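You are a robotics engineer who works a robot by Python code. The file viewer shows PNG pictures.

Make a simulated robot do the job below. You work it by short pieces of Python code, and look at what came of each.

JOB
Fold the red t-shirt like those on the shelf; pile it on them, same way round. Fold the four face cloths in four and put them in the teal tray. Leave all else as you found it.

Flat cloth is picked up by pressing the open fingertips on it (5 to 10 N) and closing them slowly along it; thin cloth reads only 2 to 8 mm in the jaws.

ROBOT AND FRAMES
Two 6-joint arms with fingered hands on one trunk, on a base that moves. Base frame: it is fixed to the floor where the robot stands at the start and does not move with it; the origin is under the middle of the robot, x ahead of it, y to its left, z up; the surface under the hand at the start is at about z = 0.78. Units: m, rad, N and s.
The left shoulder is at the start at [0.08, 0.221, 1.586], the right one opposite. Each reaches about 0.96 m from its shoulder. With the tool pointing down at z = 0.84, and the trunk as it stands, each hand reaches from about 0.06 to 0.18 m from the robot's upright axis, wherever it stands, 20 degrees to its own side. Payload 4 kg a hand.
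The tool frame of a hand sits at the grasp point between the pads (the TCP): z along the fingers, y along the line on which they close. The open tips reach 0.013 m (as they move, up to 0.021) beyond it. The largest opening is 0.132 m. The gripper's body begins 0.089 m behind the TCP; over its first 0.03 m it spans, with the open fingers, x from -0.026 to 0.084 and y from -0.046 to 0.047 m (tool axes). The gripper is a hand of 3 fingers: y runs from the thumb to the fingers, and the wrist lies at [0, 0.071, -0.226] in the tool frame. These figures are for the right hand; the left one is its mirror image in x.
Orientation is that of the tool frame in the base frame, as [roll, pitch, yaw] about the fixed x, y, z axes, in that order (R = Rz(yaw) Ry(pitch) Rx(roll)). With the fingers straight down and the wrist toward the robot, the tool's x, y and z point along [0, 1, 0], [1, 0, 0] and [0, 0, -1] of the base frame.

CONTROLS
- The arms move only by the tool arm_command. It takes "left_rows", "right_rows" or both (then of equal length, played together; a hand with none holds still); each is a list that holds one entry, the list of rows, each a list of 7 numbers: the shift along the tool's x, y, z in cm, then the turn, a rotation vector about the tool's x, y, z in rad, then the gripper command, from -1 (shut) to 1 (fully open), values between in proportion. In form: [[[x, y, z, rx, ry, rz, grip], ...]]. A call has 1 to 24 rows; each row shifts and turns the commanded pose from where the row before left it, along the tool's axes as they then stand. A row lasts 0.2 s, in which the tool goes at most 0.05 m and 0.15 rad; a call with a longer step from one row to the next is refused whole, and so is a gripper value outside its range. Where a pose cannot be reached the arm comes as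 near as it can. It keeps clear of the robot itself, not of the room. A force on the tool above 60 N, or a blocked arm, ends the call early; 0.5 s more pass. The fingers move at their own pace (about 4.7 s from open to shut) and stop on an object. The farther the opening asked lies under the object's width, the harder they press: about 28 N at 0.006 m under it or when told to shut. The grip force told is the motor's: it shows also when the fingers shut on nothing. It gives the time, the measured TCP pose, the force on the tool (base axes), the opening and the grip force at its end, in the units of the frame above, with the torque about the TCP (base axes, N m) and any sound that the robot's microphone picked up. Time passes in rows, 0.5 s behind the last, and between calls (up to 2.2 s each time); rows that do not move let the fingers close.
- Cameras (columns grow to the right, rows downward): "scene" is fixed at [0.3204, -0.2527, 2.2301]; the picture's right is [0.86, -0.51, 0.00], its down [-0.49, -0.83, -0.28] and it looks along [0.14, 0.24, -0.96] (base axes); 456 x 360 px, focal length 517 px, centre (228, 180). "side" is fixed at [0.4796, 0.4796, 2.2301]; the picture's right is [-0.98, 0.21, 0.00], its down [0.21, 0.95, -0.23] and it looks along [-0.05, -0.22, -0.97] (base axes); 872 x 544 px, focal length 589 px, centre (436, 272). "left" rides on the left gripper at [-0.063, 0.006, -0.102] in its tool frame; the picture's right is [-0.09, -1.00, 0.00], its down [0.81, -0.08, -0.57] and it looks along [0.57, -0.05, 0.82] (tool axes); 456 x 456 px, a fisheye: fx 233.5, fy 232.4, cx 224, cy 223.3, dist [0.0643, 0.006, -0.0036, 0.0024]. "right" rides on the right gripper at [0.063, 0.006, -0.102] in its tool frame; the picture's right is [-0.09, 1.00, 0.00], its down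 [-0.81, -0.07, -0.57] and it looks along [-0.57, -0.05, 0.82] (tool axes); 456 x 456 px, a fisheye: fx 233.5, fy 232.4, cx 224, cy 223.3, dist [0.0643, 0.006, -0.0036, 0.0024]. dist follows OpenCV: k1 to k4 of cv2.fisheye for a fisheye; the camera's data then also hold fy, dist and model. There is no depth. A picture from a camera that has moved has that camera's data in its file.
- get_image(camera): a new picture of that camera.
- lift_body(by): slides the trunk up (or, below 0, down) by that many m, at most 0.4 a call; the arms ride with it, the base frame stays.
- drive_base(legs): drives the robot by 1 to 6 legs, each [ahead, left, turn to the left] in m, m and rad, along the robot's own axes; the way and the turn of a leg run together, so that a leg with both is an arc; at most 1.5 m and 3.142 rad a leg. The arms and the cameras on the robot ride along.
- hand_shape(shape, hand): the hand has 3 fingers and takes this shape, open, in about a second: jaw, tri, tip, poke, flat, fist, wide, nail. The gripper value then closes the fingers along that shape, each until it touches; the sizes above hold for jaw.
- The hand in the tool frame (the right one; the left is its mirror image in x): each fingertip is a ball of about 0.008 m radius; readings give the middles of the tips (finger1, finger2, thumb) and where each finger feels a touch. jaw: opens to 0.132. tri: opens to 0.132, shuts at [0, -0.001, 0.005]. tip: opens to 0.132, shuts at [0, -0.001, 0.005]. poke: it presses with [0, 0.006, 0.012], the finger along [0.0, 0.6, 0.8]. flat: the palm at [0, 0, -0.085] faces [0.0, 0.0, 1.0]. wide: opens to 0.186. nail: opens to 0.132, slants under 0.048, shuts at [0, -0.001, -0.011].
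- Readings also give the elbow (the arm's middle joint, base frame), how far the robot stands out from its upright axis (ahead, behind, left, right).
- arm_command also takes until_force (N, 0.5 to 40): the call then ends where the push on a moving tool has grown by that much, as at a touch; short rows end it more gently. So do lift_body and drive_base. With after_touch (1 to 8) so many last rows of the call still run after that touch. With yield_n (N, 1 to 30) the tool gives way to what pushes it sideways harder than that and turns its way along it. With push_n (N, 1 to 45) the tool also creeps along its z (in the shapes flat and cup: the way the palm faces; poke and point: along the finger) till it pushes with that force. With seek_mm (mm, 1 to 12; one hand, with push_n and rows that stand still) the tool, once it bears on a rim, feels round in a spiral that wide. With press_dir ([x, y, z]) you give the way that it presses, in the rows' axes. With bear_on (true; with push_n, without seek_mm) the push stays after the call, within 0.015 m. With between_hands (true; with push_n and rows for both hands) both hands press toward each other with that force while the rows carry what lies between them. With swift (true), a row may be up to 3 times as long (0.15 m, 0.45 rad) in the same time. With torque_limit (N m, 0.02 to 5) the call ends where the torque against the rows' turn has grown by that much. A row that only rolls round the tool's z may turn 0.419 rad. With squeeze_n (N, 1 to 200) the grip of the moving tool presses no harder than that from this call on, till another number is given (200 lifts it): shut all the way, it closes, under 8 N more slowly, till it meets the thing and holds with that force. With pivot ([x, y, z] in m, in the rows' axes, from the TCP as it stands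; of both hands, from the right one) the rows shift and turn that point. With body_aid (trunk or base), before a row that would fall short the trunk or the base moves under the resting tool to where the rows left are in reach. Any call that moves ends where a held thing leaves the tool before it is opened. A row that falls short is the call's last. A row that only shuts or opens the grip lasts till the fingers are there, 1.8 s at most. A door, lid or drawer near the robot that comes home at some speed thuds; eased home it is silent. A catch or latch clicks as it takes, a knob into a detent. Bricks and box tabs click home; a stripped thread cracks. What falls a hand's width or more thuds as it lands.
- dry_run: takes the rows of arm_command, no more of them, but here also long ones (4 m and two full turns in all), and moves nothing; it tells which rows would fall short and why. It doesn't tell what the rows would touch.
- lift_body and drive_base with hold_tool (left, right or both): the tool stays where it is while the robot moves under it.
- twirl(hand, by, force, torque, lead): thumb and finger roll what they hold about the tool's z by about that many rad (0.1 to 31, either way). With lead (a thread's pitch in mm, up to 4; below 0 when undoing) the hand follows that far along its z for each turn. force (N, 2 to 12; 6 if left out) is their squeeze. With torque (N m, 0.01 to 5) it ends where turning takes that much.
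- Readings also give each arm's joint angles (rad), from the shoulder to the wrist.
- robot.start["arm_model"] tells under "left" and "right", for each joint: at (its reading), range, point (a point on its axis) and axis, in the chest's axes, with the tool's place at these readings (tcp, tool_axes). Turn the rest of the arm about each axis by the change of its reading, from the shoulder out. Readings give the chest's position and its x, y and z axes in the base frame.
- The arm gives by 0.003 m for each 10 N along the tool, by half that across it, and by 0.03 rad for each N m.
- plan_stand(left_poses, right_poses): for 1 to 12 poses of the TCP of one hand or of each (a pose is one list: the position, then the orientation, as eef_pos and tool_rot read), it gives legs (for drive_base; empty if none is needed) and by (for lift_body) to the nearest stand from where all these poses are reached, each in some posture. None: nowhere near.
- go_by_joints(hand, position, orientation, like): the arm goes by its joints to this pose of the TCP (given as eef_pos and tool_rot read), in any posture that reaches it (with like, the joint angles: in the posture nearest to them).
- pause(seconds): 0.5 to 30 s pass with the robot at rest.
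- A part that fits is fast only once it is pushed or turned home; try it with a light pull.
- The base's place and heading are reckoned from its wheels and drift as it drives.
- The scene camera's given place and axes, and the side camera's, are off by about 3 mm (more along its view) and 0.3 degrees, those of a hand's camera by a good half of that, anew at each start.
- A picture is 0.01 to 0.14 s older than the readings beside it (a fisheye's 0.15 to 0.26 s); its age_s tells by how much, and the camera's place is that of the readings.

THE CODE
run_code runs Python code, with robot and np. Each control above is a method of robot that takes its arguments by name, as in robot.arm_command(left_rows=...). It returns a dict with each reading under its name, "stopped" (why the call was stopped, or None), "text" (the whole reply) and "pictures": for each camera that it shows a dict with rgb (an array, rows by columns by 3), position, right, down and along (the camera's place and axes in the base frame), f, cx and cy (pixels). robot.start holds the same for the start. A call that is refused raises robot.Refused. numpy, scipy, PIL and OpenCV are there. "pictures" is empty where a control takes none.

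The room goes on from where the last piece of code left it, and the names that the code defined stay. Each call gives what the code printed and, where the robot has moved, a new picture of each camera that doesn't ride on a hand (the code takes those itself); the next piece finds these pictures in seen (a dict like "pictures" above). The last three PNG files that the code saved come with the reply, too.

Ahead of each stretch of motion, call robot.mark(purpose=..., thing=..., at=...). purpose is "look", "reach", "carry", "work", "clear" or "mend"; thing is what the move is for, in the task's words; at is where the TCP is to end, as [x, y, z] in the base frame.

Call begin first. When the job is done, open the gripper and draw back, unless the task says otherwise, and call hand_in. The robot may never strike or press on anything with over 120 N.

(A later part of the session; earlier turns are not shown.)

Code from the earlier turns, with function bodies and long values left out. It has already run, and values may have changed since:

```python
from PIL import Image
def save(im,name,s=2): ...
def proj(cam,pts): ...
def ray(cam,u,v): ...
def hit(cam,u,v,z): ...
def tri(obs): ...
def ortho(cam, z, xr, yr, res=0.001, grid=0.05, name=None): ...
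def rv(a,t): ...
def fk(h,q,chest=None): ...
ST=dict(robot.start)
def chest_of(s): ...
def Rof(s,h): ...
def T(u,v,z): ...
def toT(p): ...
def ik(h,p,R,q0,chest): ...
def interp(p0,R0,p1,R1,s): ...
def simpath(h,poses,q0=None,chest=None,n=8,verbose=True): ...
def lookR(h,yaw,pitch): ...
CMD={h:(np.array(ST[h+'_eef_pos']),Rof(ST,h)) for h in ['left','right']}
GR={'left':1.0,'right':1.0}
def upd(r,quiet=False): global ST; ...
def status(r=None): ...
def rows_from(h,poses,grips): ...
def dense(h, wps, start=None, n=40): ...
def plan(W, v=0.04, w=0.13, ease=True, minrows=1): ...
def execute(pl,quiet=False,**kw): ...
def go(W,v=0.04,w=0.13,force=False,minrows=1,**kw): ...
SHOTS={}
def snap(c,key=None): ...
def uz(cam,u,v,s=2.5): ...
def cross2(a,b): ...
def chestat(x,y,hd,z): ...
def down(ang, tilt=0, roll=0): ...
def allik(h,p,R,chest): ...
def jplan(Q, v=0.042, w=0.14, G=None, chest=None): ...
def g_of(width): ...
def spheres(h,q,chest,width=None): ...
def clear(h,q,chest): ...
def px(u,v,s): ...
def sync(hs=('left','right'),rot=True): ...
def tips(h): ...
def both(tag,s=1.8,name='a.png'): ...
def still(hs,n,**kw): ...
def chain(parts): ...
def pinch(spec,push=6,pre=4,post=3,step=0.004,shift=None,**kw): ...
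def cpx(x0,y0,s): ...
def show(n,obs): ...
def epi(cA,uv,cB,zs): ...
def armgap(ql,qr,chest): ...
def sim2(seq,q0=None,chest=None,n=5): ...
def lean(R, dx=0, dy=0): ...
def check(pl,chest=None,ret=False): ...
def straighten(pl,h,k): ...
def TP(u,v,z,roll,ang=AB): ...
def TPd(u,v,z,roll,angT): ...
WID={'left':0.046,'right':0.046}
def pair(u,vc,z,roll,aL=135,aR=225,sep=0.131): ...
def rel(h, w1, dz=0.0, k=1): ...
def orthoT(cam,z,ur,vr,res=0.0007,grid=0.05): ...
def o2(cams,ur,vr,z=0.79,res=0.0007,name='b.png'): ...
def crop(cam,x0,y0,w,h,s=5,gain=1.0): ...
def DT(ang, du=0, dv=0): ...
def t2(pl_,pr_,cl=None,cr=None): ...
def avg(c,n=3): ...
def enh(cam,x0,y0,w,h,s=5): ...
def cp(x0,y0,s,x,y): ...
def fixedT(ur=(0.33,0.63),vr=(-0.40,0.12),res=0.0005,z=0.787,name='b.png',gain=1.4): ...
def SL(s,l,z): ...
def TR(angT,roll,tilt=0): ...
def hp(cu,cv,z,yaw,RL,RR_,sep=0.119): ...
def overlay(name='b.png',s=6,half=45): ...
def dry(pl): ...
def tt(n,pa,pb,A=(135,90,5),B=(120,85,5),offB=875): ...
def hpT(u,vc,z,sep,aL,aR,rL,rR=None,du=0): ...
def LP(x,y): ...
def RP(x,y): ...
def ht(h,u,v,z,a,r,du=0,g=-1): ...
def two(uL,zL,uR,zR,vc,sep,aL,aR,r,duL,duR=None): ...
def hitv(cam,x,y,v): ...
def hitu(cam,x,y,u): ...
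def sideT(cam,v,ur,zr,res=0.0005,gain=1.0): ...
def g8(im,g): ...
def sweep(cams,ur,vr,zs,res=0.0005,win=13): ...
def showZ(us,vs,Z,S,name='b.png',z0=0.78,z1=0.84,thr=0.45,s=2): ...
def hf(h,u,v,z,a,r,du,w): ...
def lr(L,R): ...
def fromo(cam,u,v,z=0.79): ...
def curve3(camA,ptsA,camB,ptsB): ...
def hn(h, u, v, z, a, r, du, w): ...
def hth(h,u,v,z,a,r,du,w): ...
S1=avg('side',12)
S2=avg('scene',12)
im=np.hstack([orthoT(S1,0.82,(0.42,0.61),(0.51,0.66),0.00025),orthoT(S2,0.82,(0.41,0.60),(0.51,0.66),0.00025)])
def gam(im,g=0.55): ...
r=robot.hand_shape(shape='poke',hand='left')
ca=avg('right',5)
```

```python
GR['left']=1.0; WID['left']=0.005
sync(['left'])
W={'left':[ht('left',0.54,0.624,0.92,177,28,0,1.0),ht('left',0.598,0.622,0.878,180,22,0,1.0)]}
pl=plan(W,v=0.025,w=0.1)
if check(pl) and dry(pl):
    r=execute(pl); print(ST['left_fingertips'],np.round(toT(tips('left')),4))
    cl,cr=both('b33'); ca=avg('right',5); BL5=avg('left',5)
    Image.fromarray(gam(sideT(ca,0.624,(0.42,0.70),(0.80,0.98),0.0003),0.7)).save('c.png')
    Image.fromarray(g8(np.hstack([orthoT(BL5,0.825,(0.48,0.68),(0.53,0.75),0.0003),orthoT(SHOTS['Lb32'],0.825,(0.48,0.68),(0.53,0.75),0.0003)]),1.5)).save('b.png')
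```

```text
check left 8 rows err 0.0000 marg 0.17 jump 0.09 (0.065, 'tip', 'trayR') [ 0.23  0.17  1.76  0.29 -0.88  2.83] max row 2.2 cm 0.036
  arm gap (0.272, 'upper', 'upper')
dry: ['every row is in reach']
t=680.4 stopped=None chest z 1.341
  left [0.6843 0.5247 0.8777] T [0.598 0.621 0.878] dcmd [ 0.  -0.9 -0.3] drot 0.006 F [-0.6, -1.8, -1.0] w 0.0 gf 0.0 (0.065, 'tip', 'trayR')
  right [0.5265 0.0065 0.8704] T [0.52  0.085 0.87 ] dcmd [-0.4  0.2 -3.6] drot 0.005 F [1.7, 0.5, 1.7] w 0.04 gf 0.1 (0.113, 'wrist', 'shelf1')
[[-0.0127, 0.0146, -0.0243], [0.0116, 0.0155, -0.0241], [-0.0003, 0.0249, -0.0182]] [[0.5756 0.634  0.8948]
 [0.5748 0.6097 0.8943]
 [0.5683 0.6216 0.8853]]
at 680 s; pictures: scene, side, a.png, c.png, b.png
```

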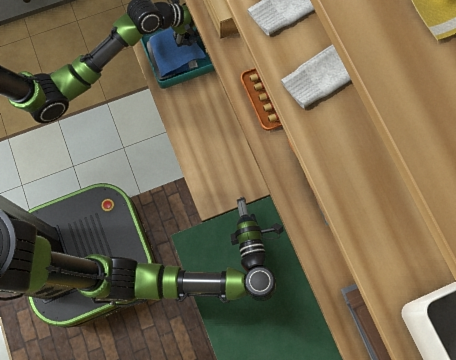

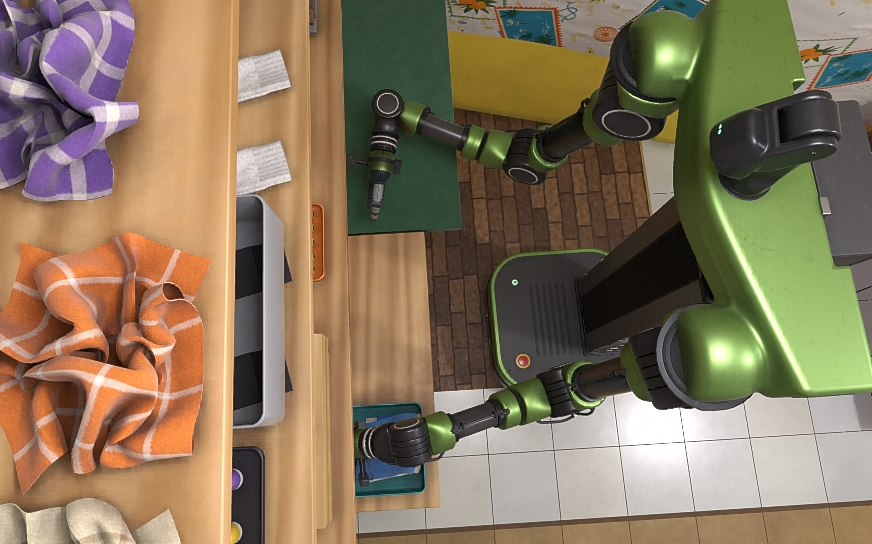

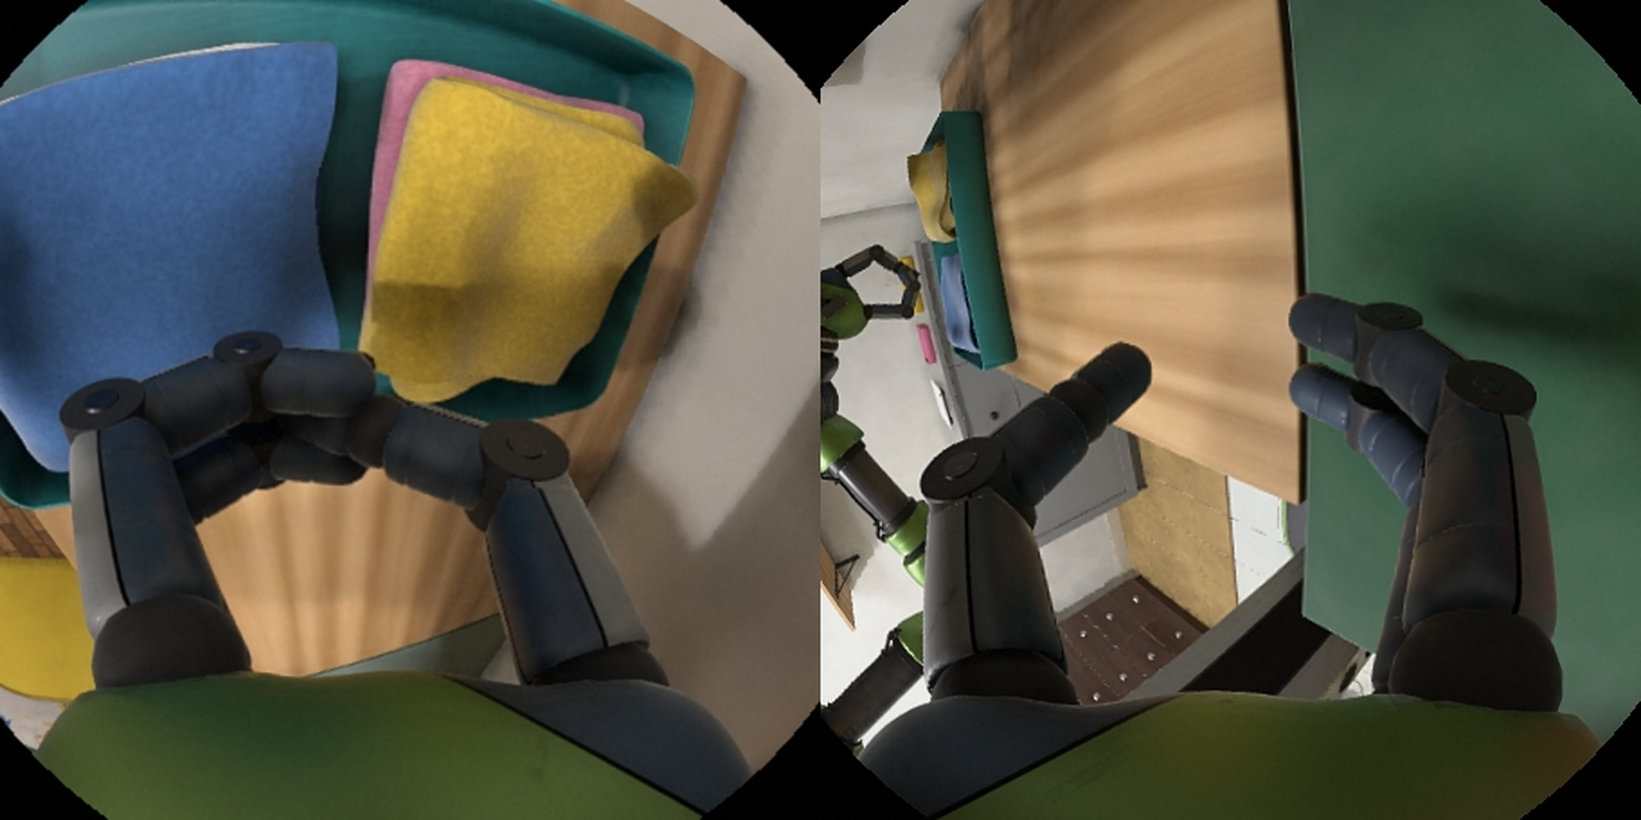

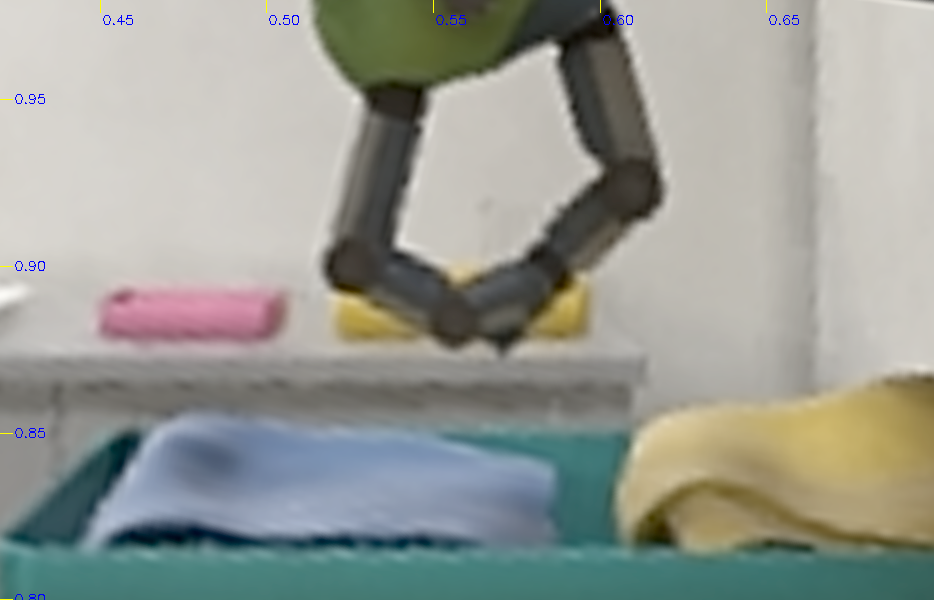

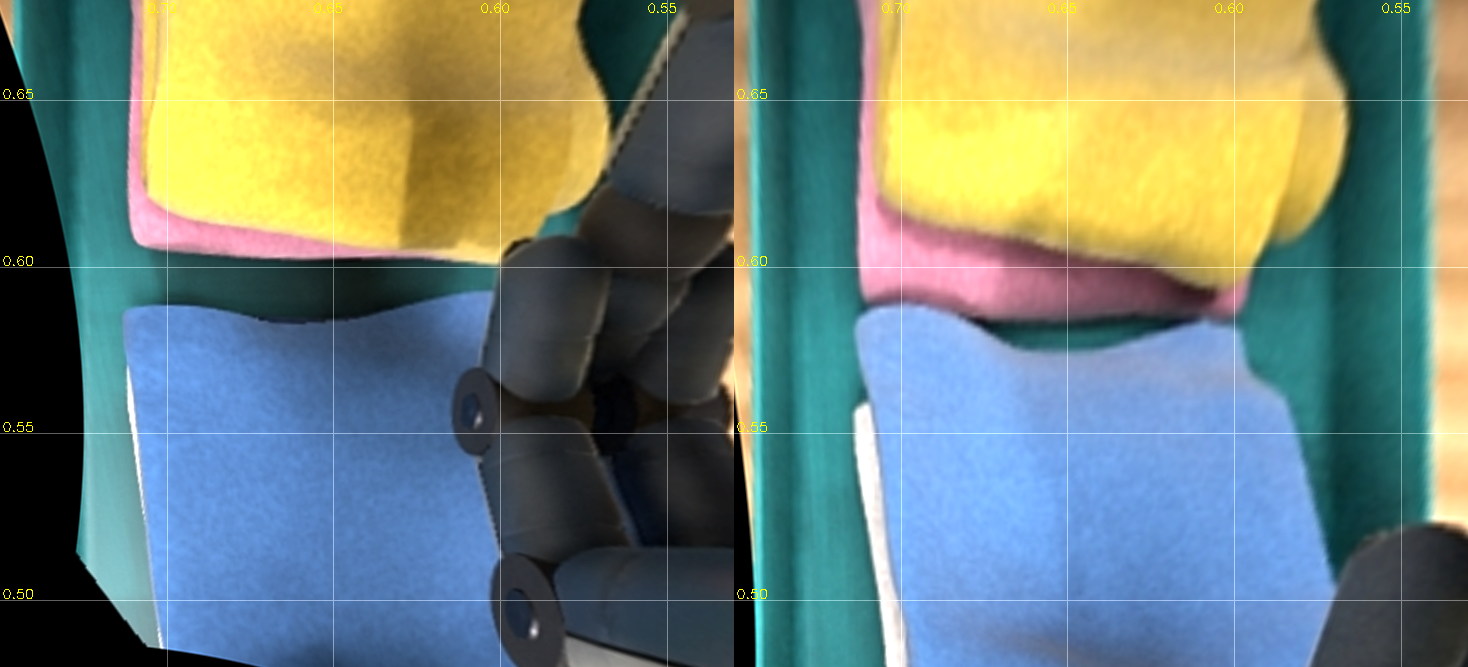

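```python
ch=chest_of(ST); WID['left']=0.132
q0=np.array(ST['left_joint angles'])
for r_ in (-8,-12,-16):
    for a in (175,168,160,150):
        p,R,g=hth('left',0.597,0.648,0.812,a,r_,0,0.132); q=q0.copy()
        for s in np.linspace(0.1,1,10):
            pp,RR_=interp(CMD['left'][0],CMD['left'][1],p,R,s); q,e,m=ik('left',pp,RR_,q,ch)
        f=toT(p+np.array([[0.012,0.074,0.005],[-0.012,0.074,0.005]])@R.T)
        print(r_,a,'e%.3f m%.2f'%(e,m),clear('left',q,ch),np.round(f,3).tolist())
```

```text
-8 175 e0.000 m0.24 (-0.007, 'tip', 'trayN') [[0.449, 0.649, 0.832], [0.451, 0.673, 0.832]]
-8 168 e0.000 m0.38 (-0.004, 'tip', 'trayN') [[0.45, 0.667, 0.832], [0.455, 0.69, 0.832]]
-8 160 e0.000 m0.54 (0.001, 'tip', 'trayN') [[0.454, 0.687, 0.832], [0.462, 0.71, 0.832]]
-8 150 e0.000 m0.52 (-0.0, 'tip', 'trayL') [[0.463, 0.711, 0.832], [0.475, 0.732, 0.832]]
-12 175 e0.000 m0.22 (-0.0, 'tip', 'trayN') [[0.451, 0.649, 0.842], [0.453, 0.673, 0.842]]
-12 168 e0.000 m0.36 (0.002, 'tip', 'trayN') [[0.452, 0.667, 0.842], [0.457, 0.69, 0.842]]
-12 160 e0.000 m0.51 (0.006, 'tip', 'trayN') [[0.456, 0.687, 0.842], [0.464, 0.709, 0.842]]
-12 150 e0.000 m0.48 (0.004, 'tip', 'trayL') [[0.465, 0.711, 0.842], [0.477, 0.731, 0.842]]
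-16 175 e0.000 m0.21 (0.009, 'tip', 'trayN') [[0.453, 0.649, 0.852], [0.455, 0.672, 0.852]]
-16 168 e0.000 m0.34 (0.011, 'tip', 'trayN') [[0.454, 0.666, 0.852], [0.459, 0.69, 0.852]]
-16 160 e0.000 m0.48 (0.011, 'wrist', 'shelf1') [[0.458, 0.686, 0.852], [0.466, 0.708, 0.852]]
-16 150 e0.000 m0.45 (0.01, 'wrist', 'shelf1') [[0.467, 0.709, 0.852], [0.479, 0.73, 0.852]]
at 680 s; pictures: none, as the robot has not moved
```

```python
WID['left']=0.01
W={'left':[ht('left',0.556,0.638,0.872,174,12,0,1.0),ht('left',0.526,0.648,0.872,168,2,0,1.0)]}
pl=plan(W,v=0.022,w=0.1)
if check(pl) and dry(pl):
    r=execute(pl,quiet=True)
    r=robot.hand_shape(shape='jaw',hand='left'); upd(r); GR['left']=1.0; WID['left']=0.132
    print(ST['left_fingertips'],np.round(toT(tips('left')),4))
    cl,cr=both('b34'); ca=avg('right',5)
    Image.fromarray(gam(sideT(ca,0.64,(0.40,0.70),(0.80,0.98),0.0003),0.7)).save('c.png')
```

```text
check left 6 rows err 0.0000 marg 0.20 jump 0.10 (0.048, 'wrist', 'shelf1') [ 0.33  0.23  1.78  0.37 -1.37  2.64] max row 1.8 cm 0.082
  arm gap (0.272, 'upper', 'upper')
dry: ['every row is in reach']
t=683.1 stopped=None chest z 1.341
  left [0.6172 0.5618 0.8725] T [0.526 0.648 0.872] dcmd [ 0.2 -0.3  0.5] drot 0.007 F [-0.2, -0.9, 0.0] w 0.1321 gf 0.1 (0.049, 'wrist', 'shelf1')
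  right [0.5266 0.0065 0.8703] T [0.52  0.085 0.87 ] dcmd [-0.3  0.2 -3.7] drot 0.005 F [2.2, 0.6, 1.9] w 0.04 gf 0.1 (0.114, 'wrist', 'shelf1')
[[-0.0126, 0.074, 0.0051], [0.0119, 0.0749, 0.0048], [-0.0002, -0.0748, 0.0047]] [[0.4569 0.6759 0.8648]
 [0.4507 0.6522 0.8651]
 [0.5995 0.6319 0.8704]]
at 683 s; pictures: scene, side, a.png, c.png
```

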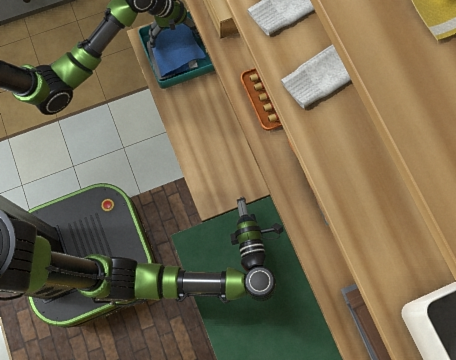

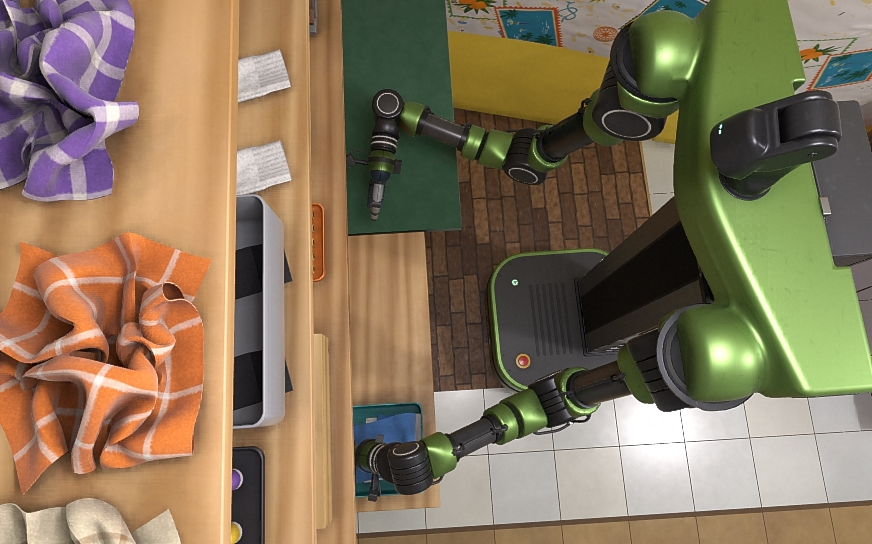

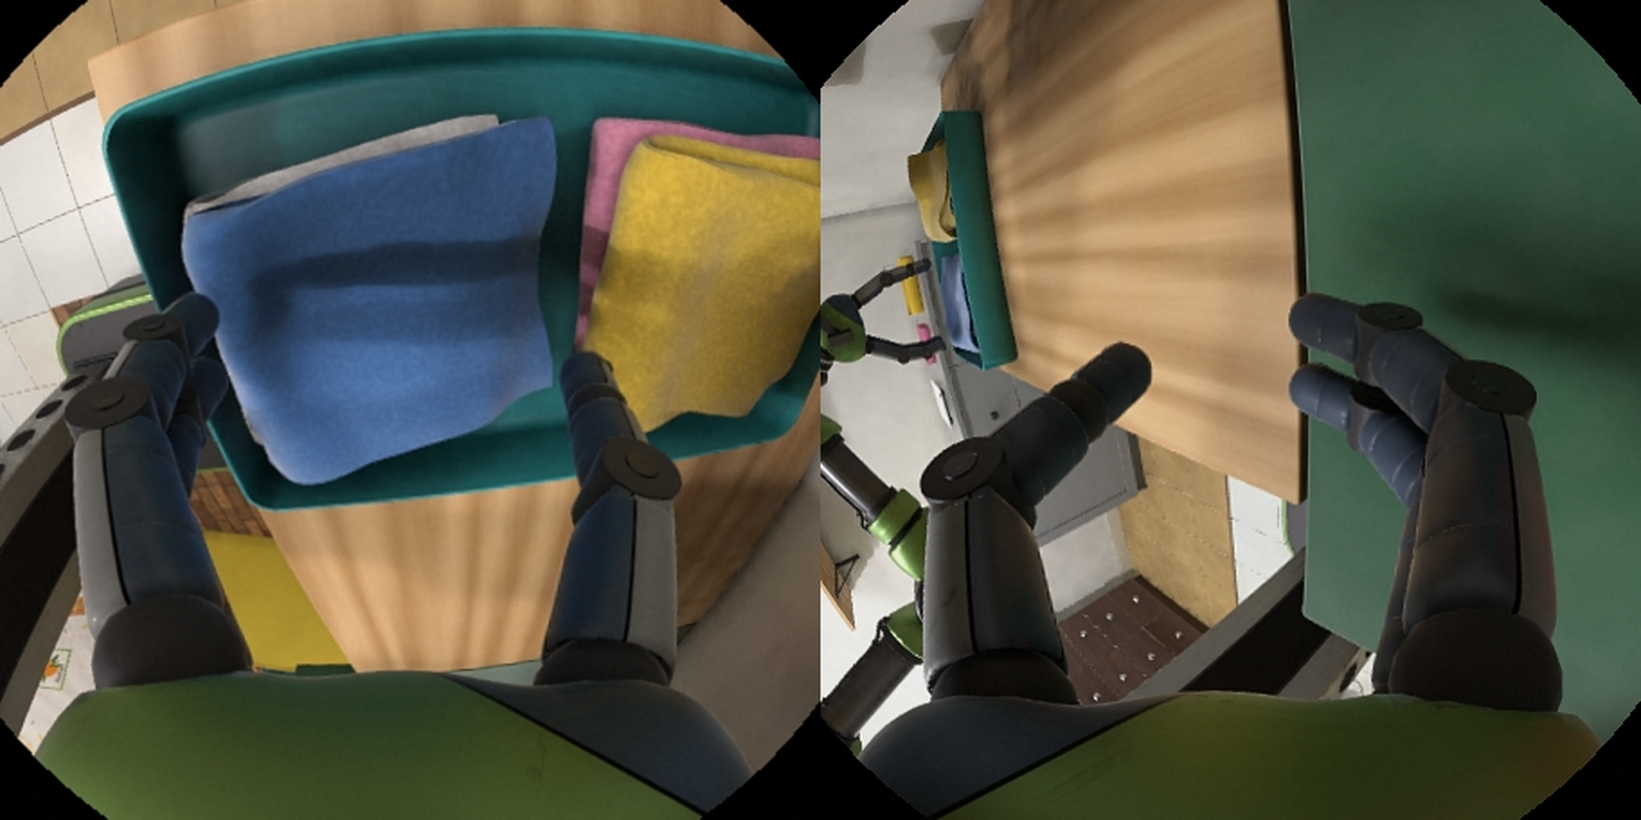

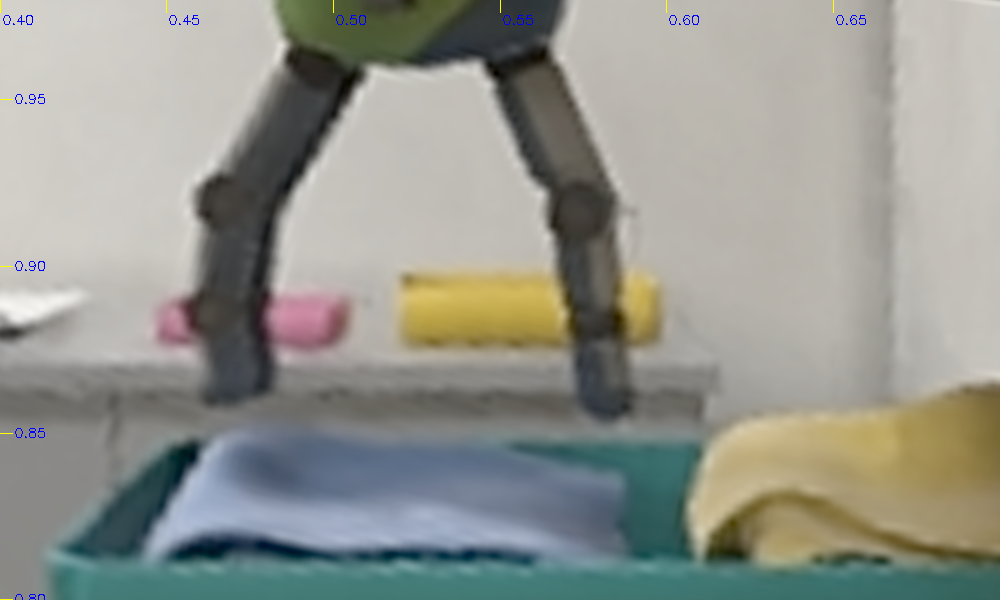

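```python
W1={'left':[hth('left',0.596,0.636,0.850,168,-3,0,0.132),hth('left',0.597,0.636,0.828,168,-11,0,0.132),hth('left',0.5975,0.636,0.810,168,-16,0,0.132)]}
W2={'left':[hth('left',0.586,0.635,0.812,168,-16,0,0.132),hth('left',0.576,0.634,0.820,168,-14,0,0.132),hth('left',0.566,0.633,0.825,168,-13,0,0.132)]}
pl=chain([(W1,dict(v=0.01,w=0.08)),(W2,dict(v=0.006,w=0.08))])
robot.mark(purpose='mend',thing='blue face cloth',at=[float(x) for x in W2['left'][-1][0]])
if check(pl) and dry(pl):
    r=execute(pl); print(np.round(toT(tips('left')),4))
    cl,cr=both('b35'); ca=avg('right',5); BL5=avg('left',4)
    Image.fromarray(gam(sideT(ca,0.6,(0.40,0.70),(0.80,0.92),0.0003),0.7)).save('c.png')
    Image.fromarray(g8(np.hstack([orthoT(BL5,0.825,(0.41,0.63),(0.53,0.75),0.0003),orthoT(avg('scene',6),0.82,(0.41,0.63),(0.51,0.73),0.0003)]),1.5)).save('b.png')
```

```text
check left 13 rows err 0.0000 marg 0.32 jump 0.07 (0.006, 'tip', 'trayN') [ 0.28  0.28  1.68  0.22 -1.53  2.67] max row 0.9 cm 0.070
  arm gap (0.272, 'upper', 'upper')
dry: ['every row is in reach']
t=686.2 stopped=None chest z 1.341
  left [0.5867 0.5667 0.8455] T [0.495 0.648 0.846] dcmd [-0.1  0.1 -0.5] drot 0.007 F [-0.1, -0.3, 0.9] w 0.1314 gf 0.0 (0.012, 'tip', 'trayN')
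  right [0.5266 0.0065 0.8703] T [0.52  0.085 0.87 ] dcmd [-0.3  0.2 -3.7] drot 0.005 F [1.5, 0.8, 1.9] w 0.04 gf 0.0 (0.113, 'wrist', 'shelf1')
[[0.4265 0.6761 0.8571]
 [0.422  0.6515 0.8569]
 [0.5664 0.6317 0.8245]]
at 686 s; pictures: scene, side, a.png, c.png, b.png
```

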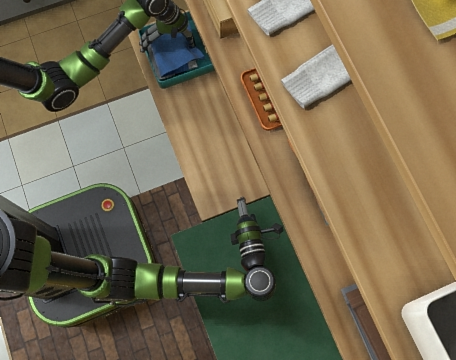

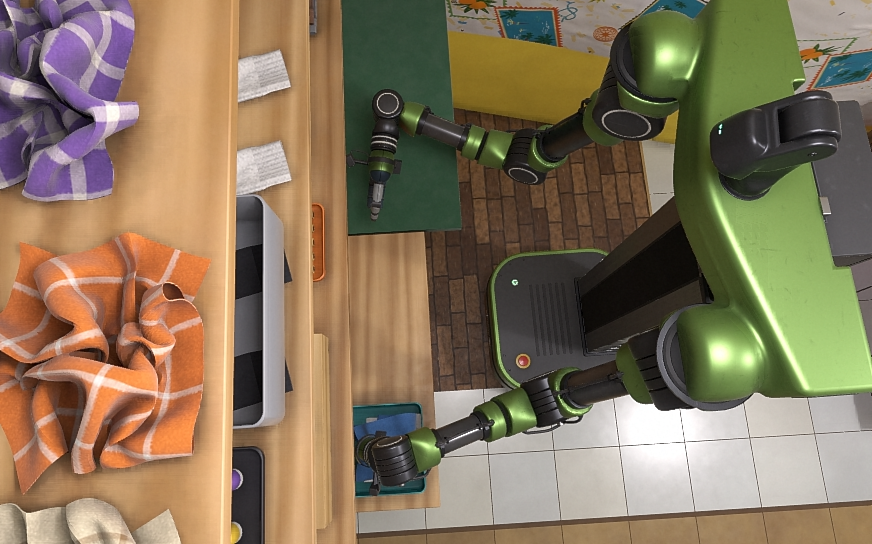

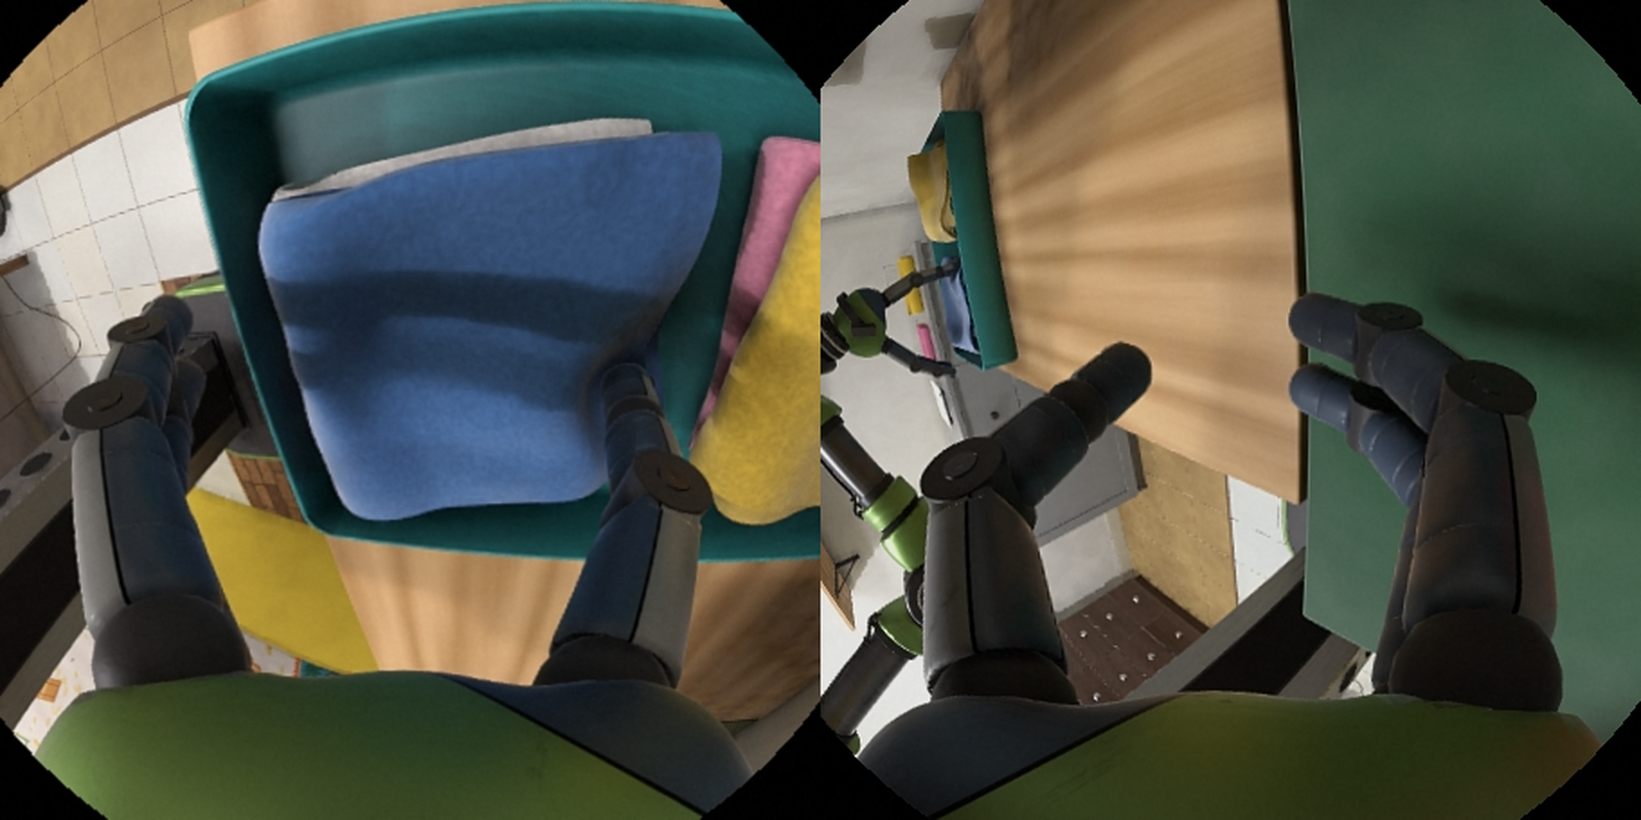

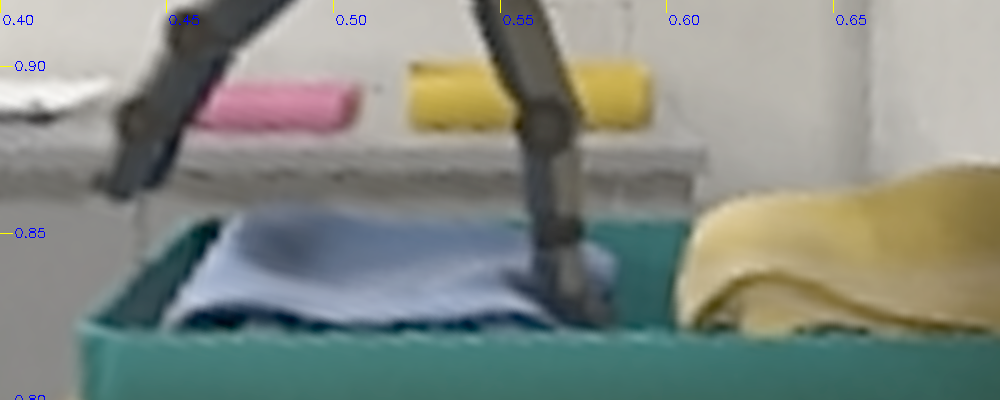

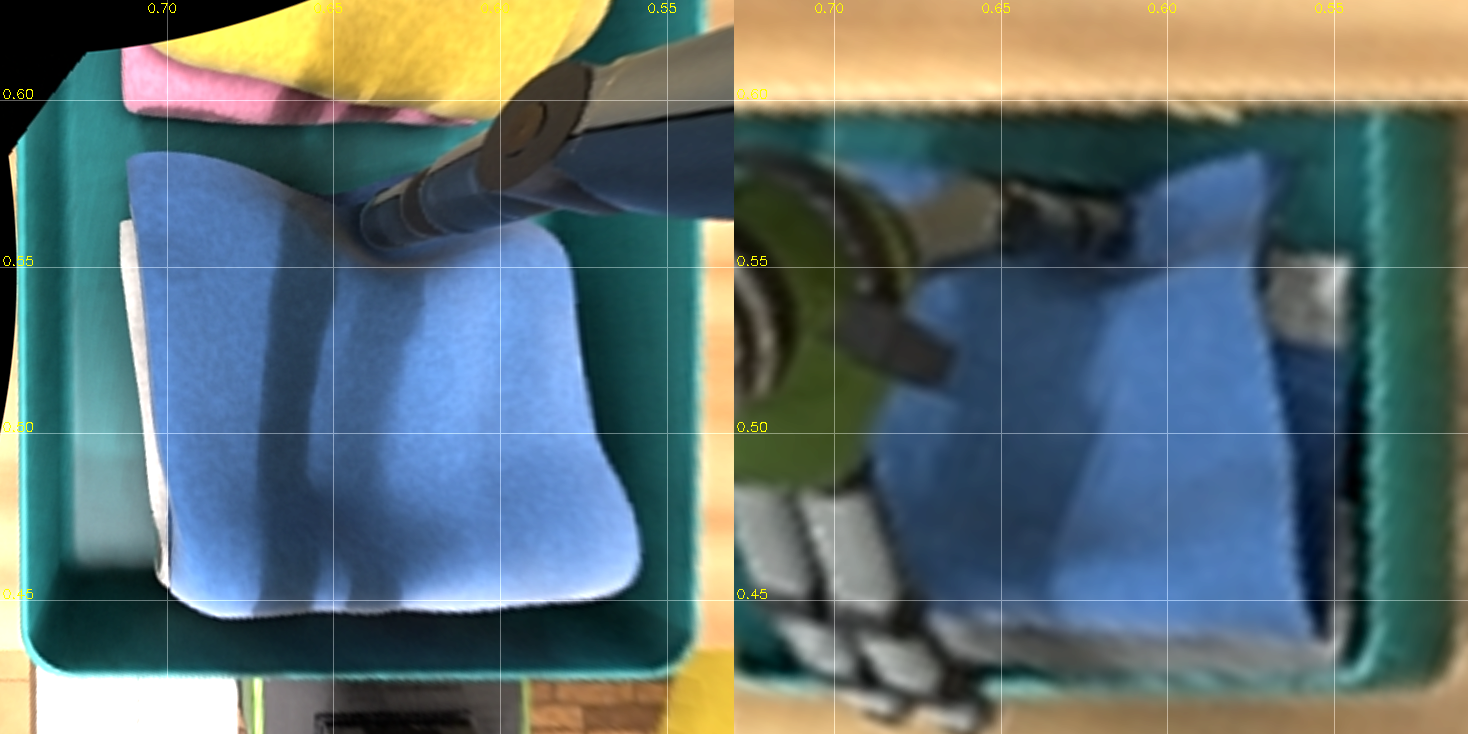

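```python
WID['left']=0.10
W={'left':[hth('left',0.572,0.633,0.862,169,-4,0,0.12),ht('left',0.49,0.636,0.872,173,-4,0,g_of(0.08)),ht('left',0.479,0.633,0.866,176,-8,0,g_of(0.032))]}
pl=chain([({'left':W['left'][:1]},dict(v=0.012,w=0.08,minrows=4)),({'left':W['left'][1:2]},dict(minrows=7)),({'left':W['left'][2:]},dict(minrows=8))])
robot.mark(purpose='mend',thing='blue face cloth',at=[float(x) for x in T(0.48,0.633,0.828)])
if check(pl) and dry(pl):
    r=execute(pl); WID['left']=0.032; print(np.round(toT(tips('left')),4))
    cl,cr=both('b36'); ca=avg('right',5); BL5=avg('left',4)
    Image.fromarray(gam(sideT(ca,0.63,(0.40,0.70),(0.80,0.92),0.0003),0.7)).save('c.png')
    Image.fromarray(g8(np.hstack([orthoT(BL5,0.83,(0.41,0.63),(0.53,0.75),0.0003),orthoT(avg('scene',6),0.82,(0.41,0.63),(0.51,0.73),0.0003)]),1.5)).save('b.png')
```

```text
check left 19 rows err 0.0000 marg 0.18 jump 0.04 (0.01, 'tip', 'trayN') [ 0.27  0.19  1.85  0.19 -1.51  2.82] max row 0.9 cm 0.053
  arm gap (0.272, 'upper', 'upper')
dry: ['every row is in reach']
t=690.5 stopped=None chest z 1.341
  left [0.5688 0.5537 0.8659] T [0.48  0.633 0.866] dcmd [ 0.5 -0.6 -0.1] drot 0.010 F [-0.3, -0.4, 0.7] w 0.0317 gf 0.0 (0.025, 'tip', 'trayN')
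  right [0.5266 0.0065 0.8703] T [0.52  0.085 0.87 ] dcmd [-0.3  0.2 -3.7] drot 0.005 F [1.4, 0.7, 1.7] w 0.04 gf 0.0 (0.114, 'wrist', 'shelf1')
[[0.4583 0.6466 0.8652]
 [0.4569 0.6222 0.8655]
 [0.5006 0.6308 0.8609]]
at 690 s; pictures: scene, side, a.png, c.png, b.png
```

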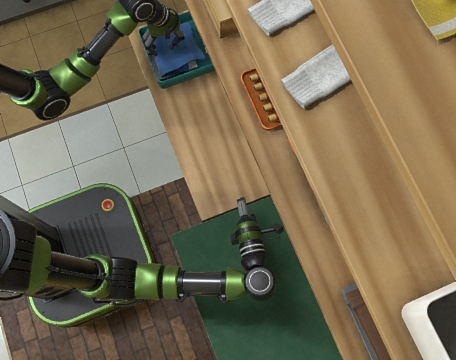

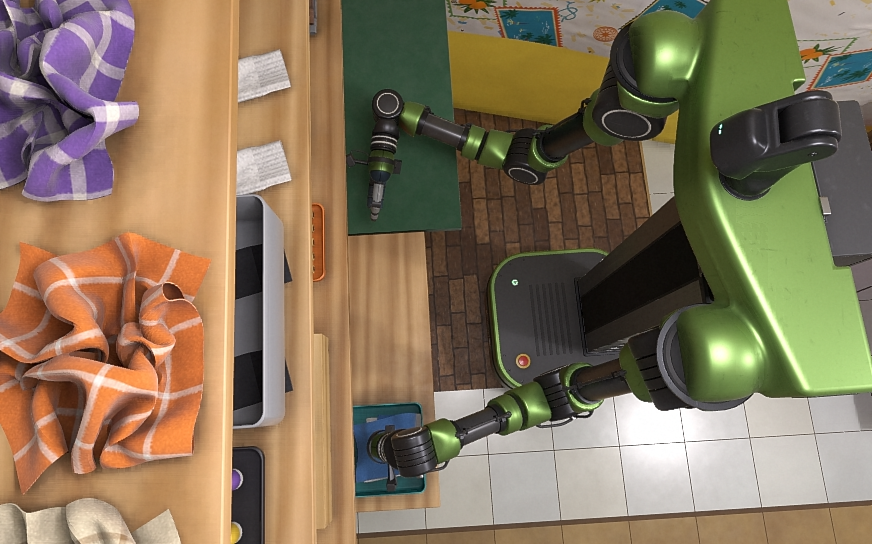

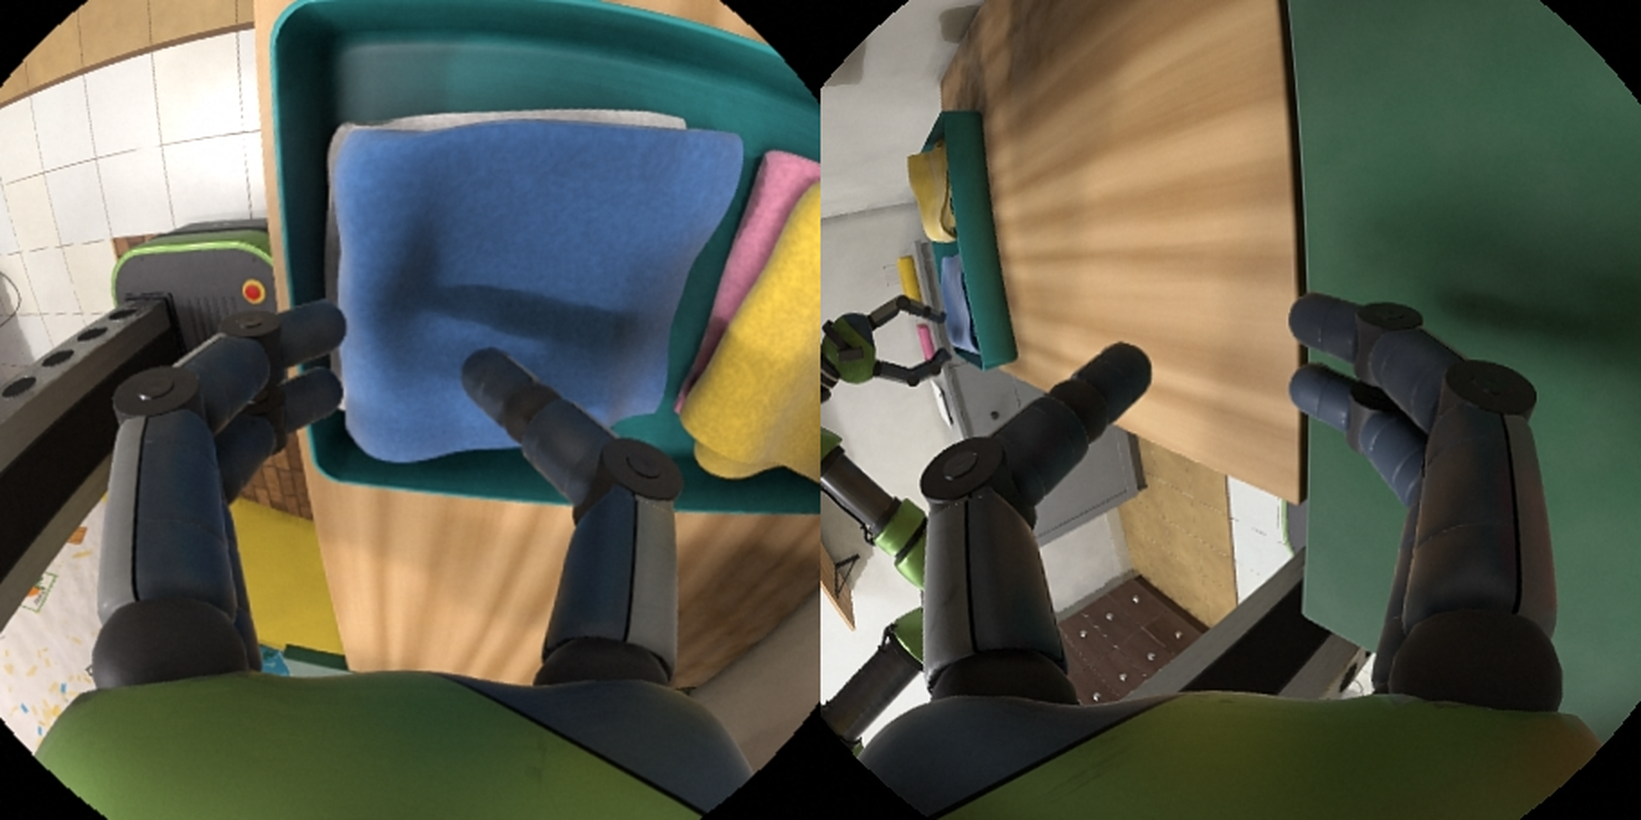

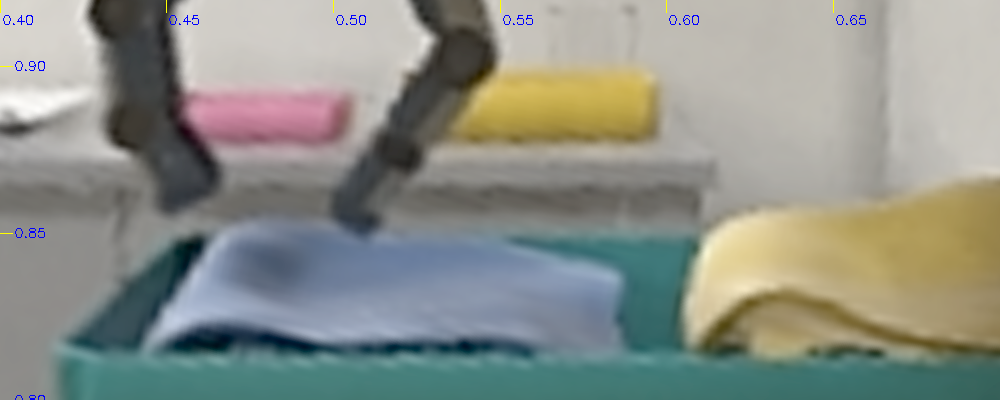

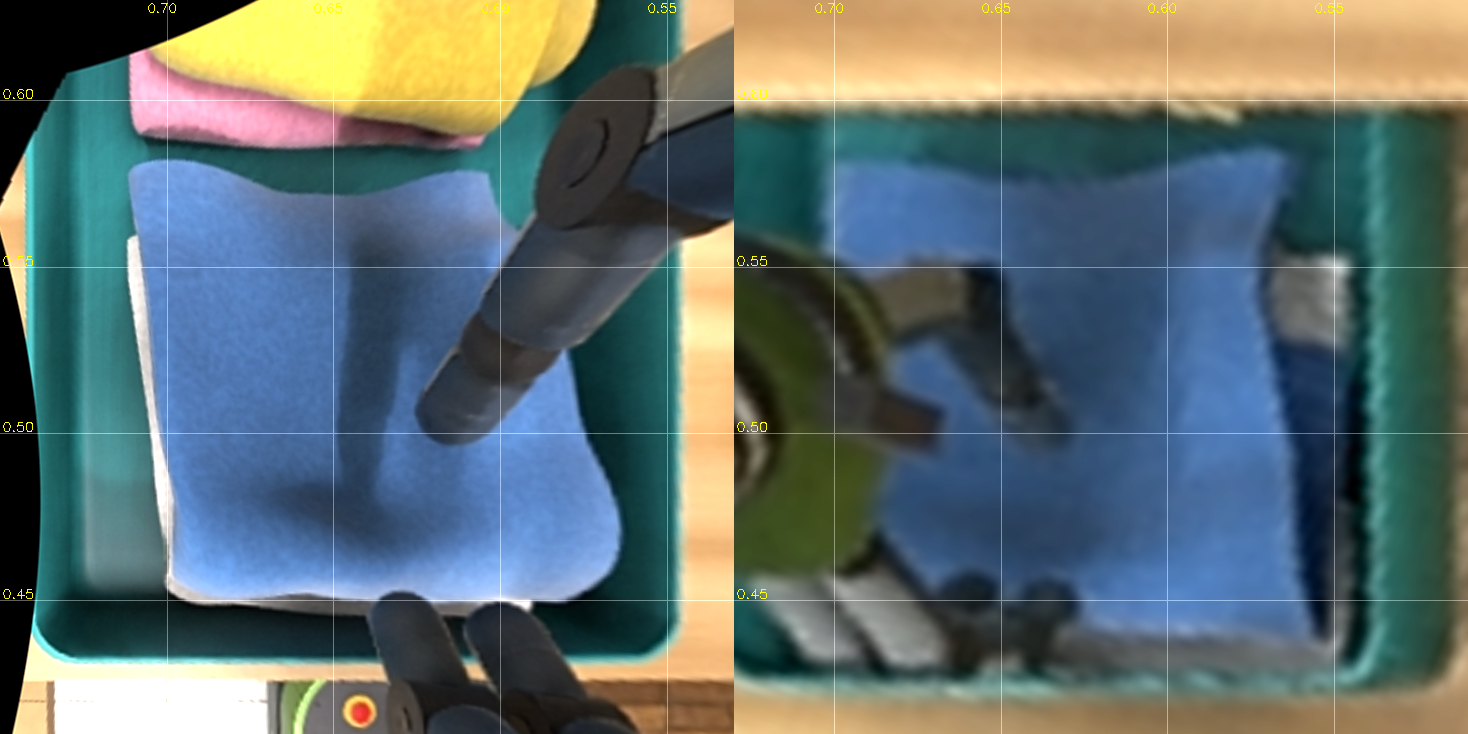

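```python
W={'left':[ht('left',0.4775,0.632,0.838,177,-6,0,g_of(0.037))]}
WID['left']=0.036
pl=plan(W,v=0.01,w=0.08); check(pl)
r=execute(pl,quiet=True); print(np.round(toT(tips('left')),4),ST['left_force'])
r=pinch({'left':0},push=4.5,pre=7)
print(np.round(toT(tips('left')),4))
cl,cr=both('b37')
```

```text
check left 4 rows err 0.0000 marg 0.18 jump 0.04 (-0.005, 'tip', 'trayN') [ 0.27  0.14  1.82  0.19 -1.4   2.82] max row 0.9 cm 0.013
  arm gap (0.272, 'upper', 'upper')
[[0.4509 0.6453 0.8363]
 [0.45   0.621  0.836 ]
 [0.5035 0.6297 0.8317]] [-0.4, -0.4, 0.9]
t=701.2 stopped=None chest z 1.341
  left [0.5653 0.5535 0.8229] T [0.476 0.632 0.823] dcmd [0. 0. 0.] drot 0.008 F [-1.3, -0.6, 4.5] w 0.0122 gf 27.8 (0.006, 'tip', 'trayN')
  right [0.5265 0.0063 0.8703] T [0.52  0.085 0.87 ] dcmd [-0.4  0.  -3.7] drot 0.003 F [1.8, 0.5, 2.1] w 0.04 gf 0.1 (0.114, 'wrist', 'shelf1')
left [[-0.0119, 0.0097, 0.0044], [0.0116, 0.0096, 0.0045], [0.0001, -0.0089, 0.0012]]
[[0.4667 0.6443 0.8195]
 [0.4655 0.6208 0.8195]
 [0.4849 0.6312 0.8207]]
at 701 s; pictures: scene, side, a.png
```

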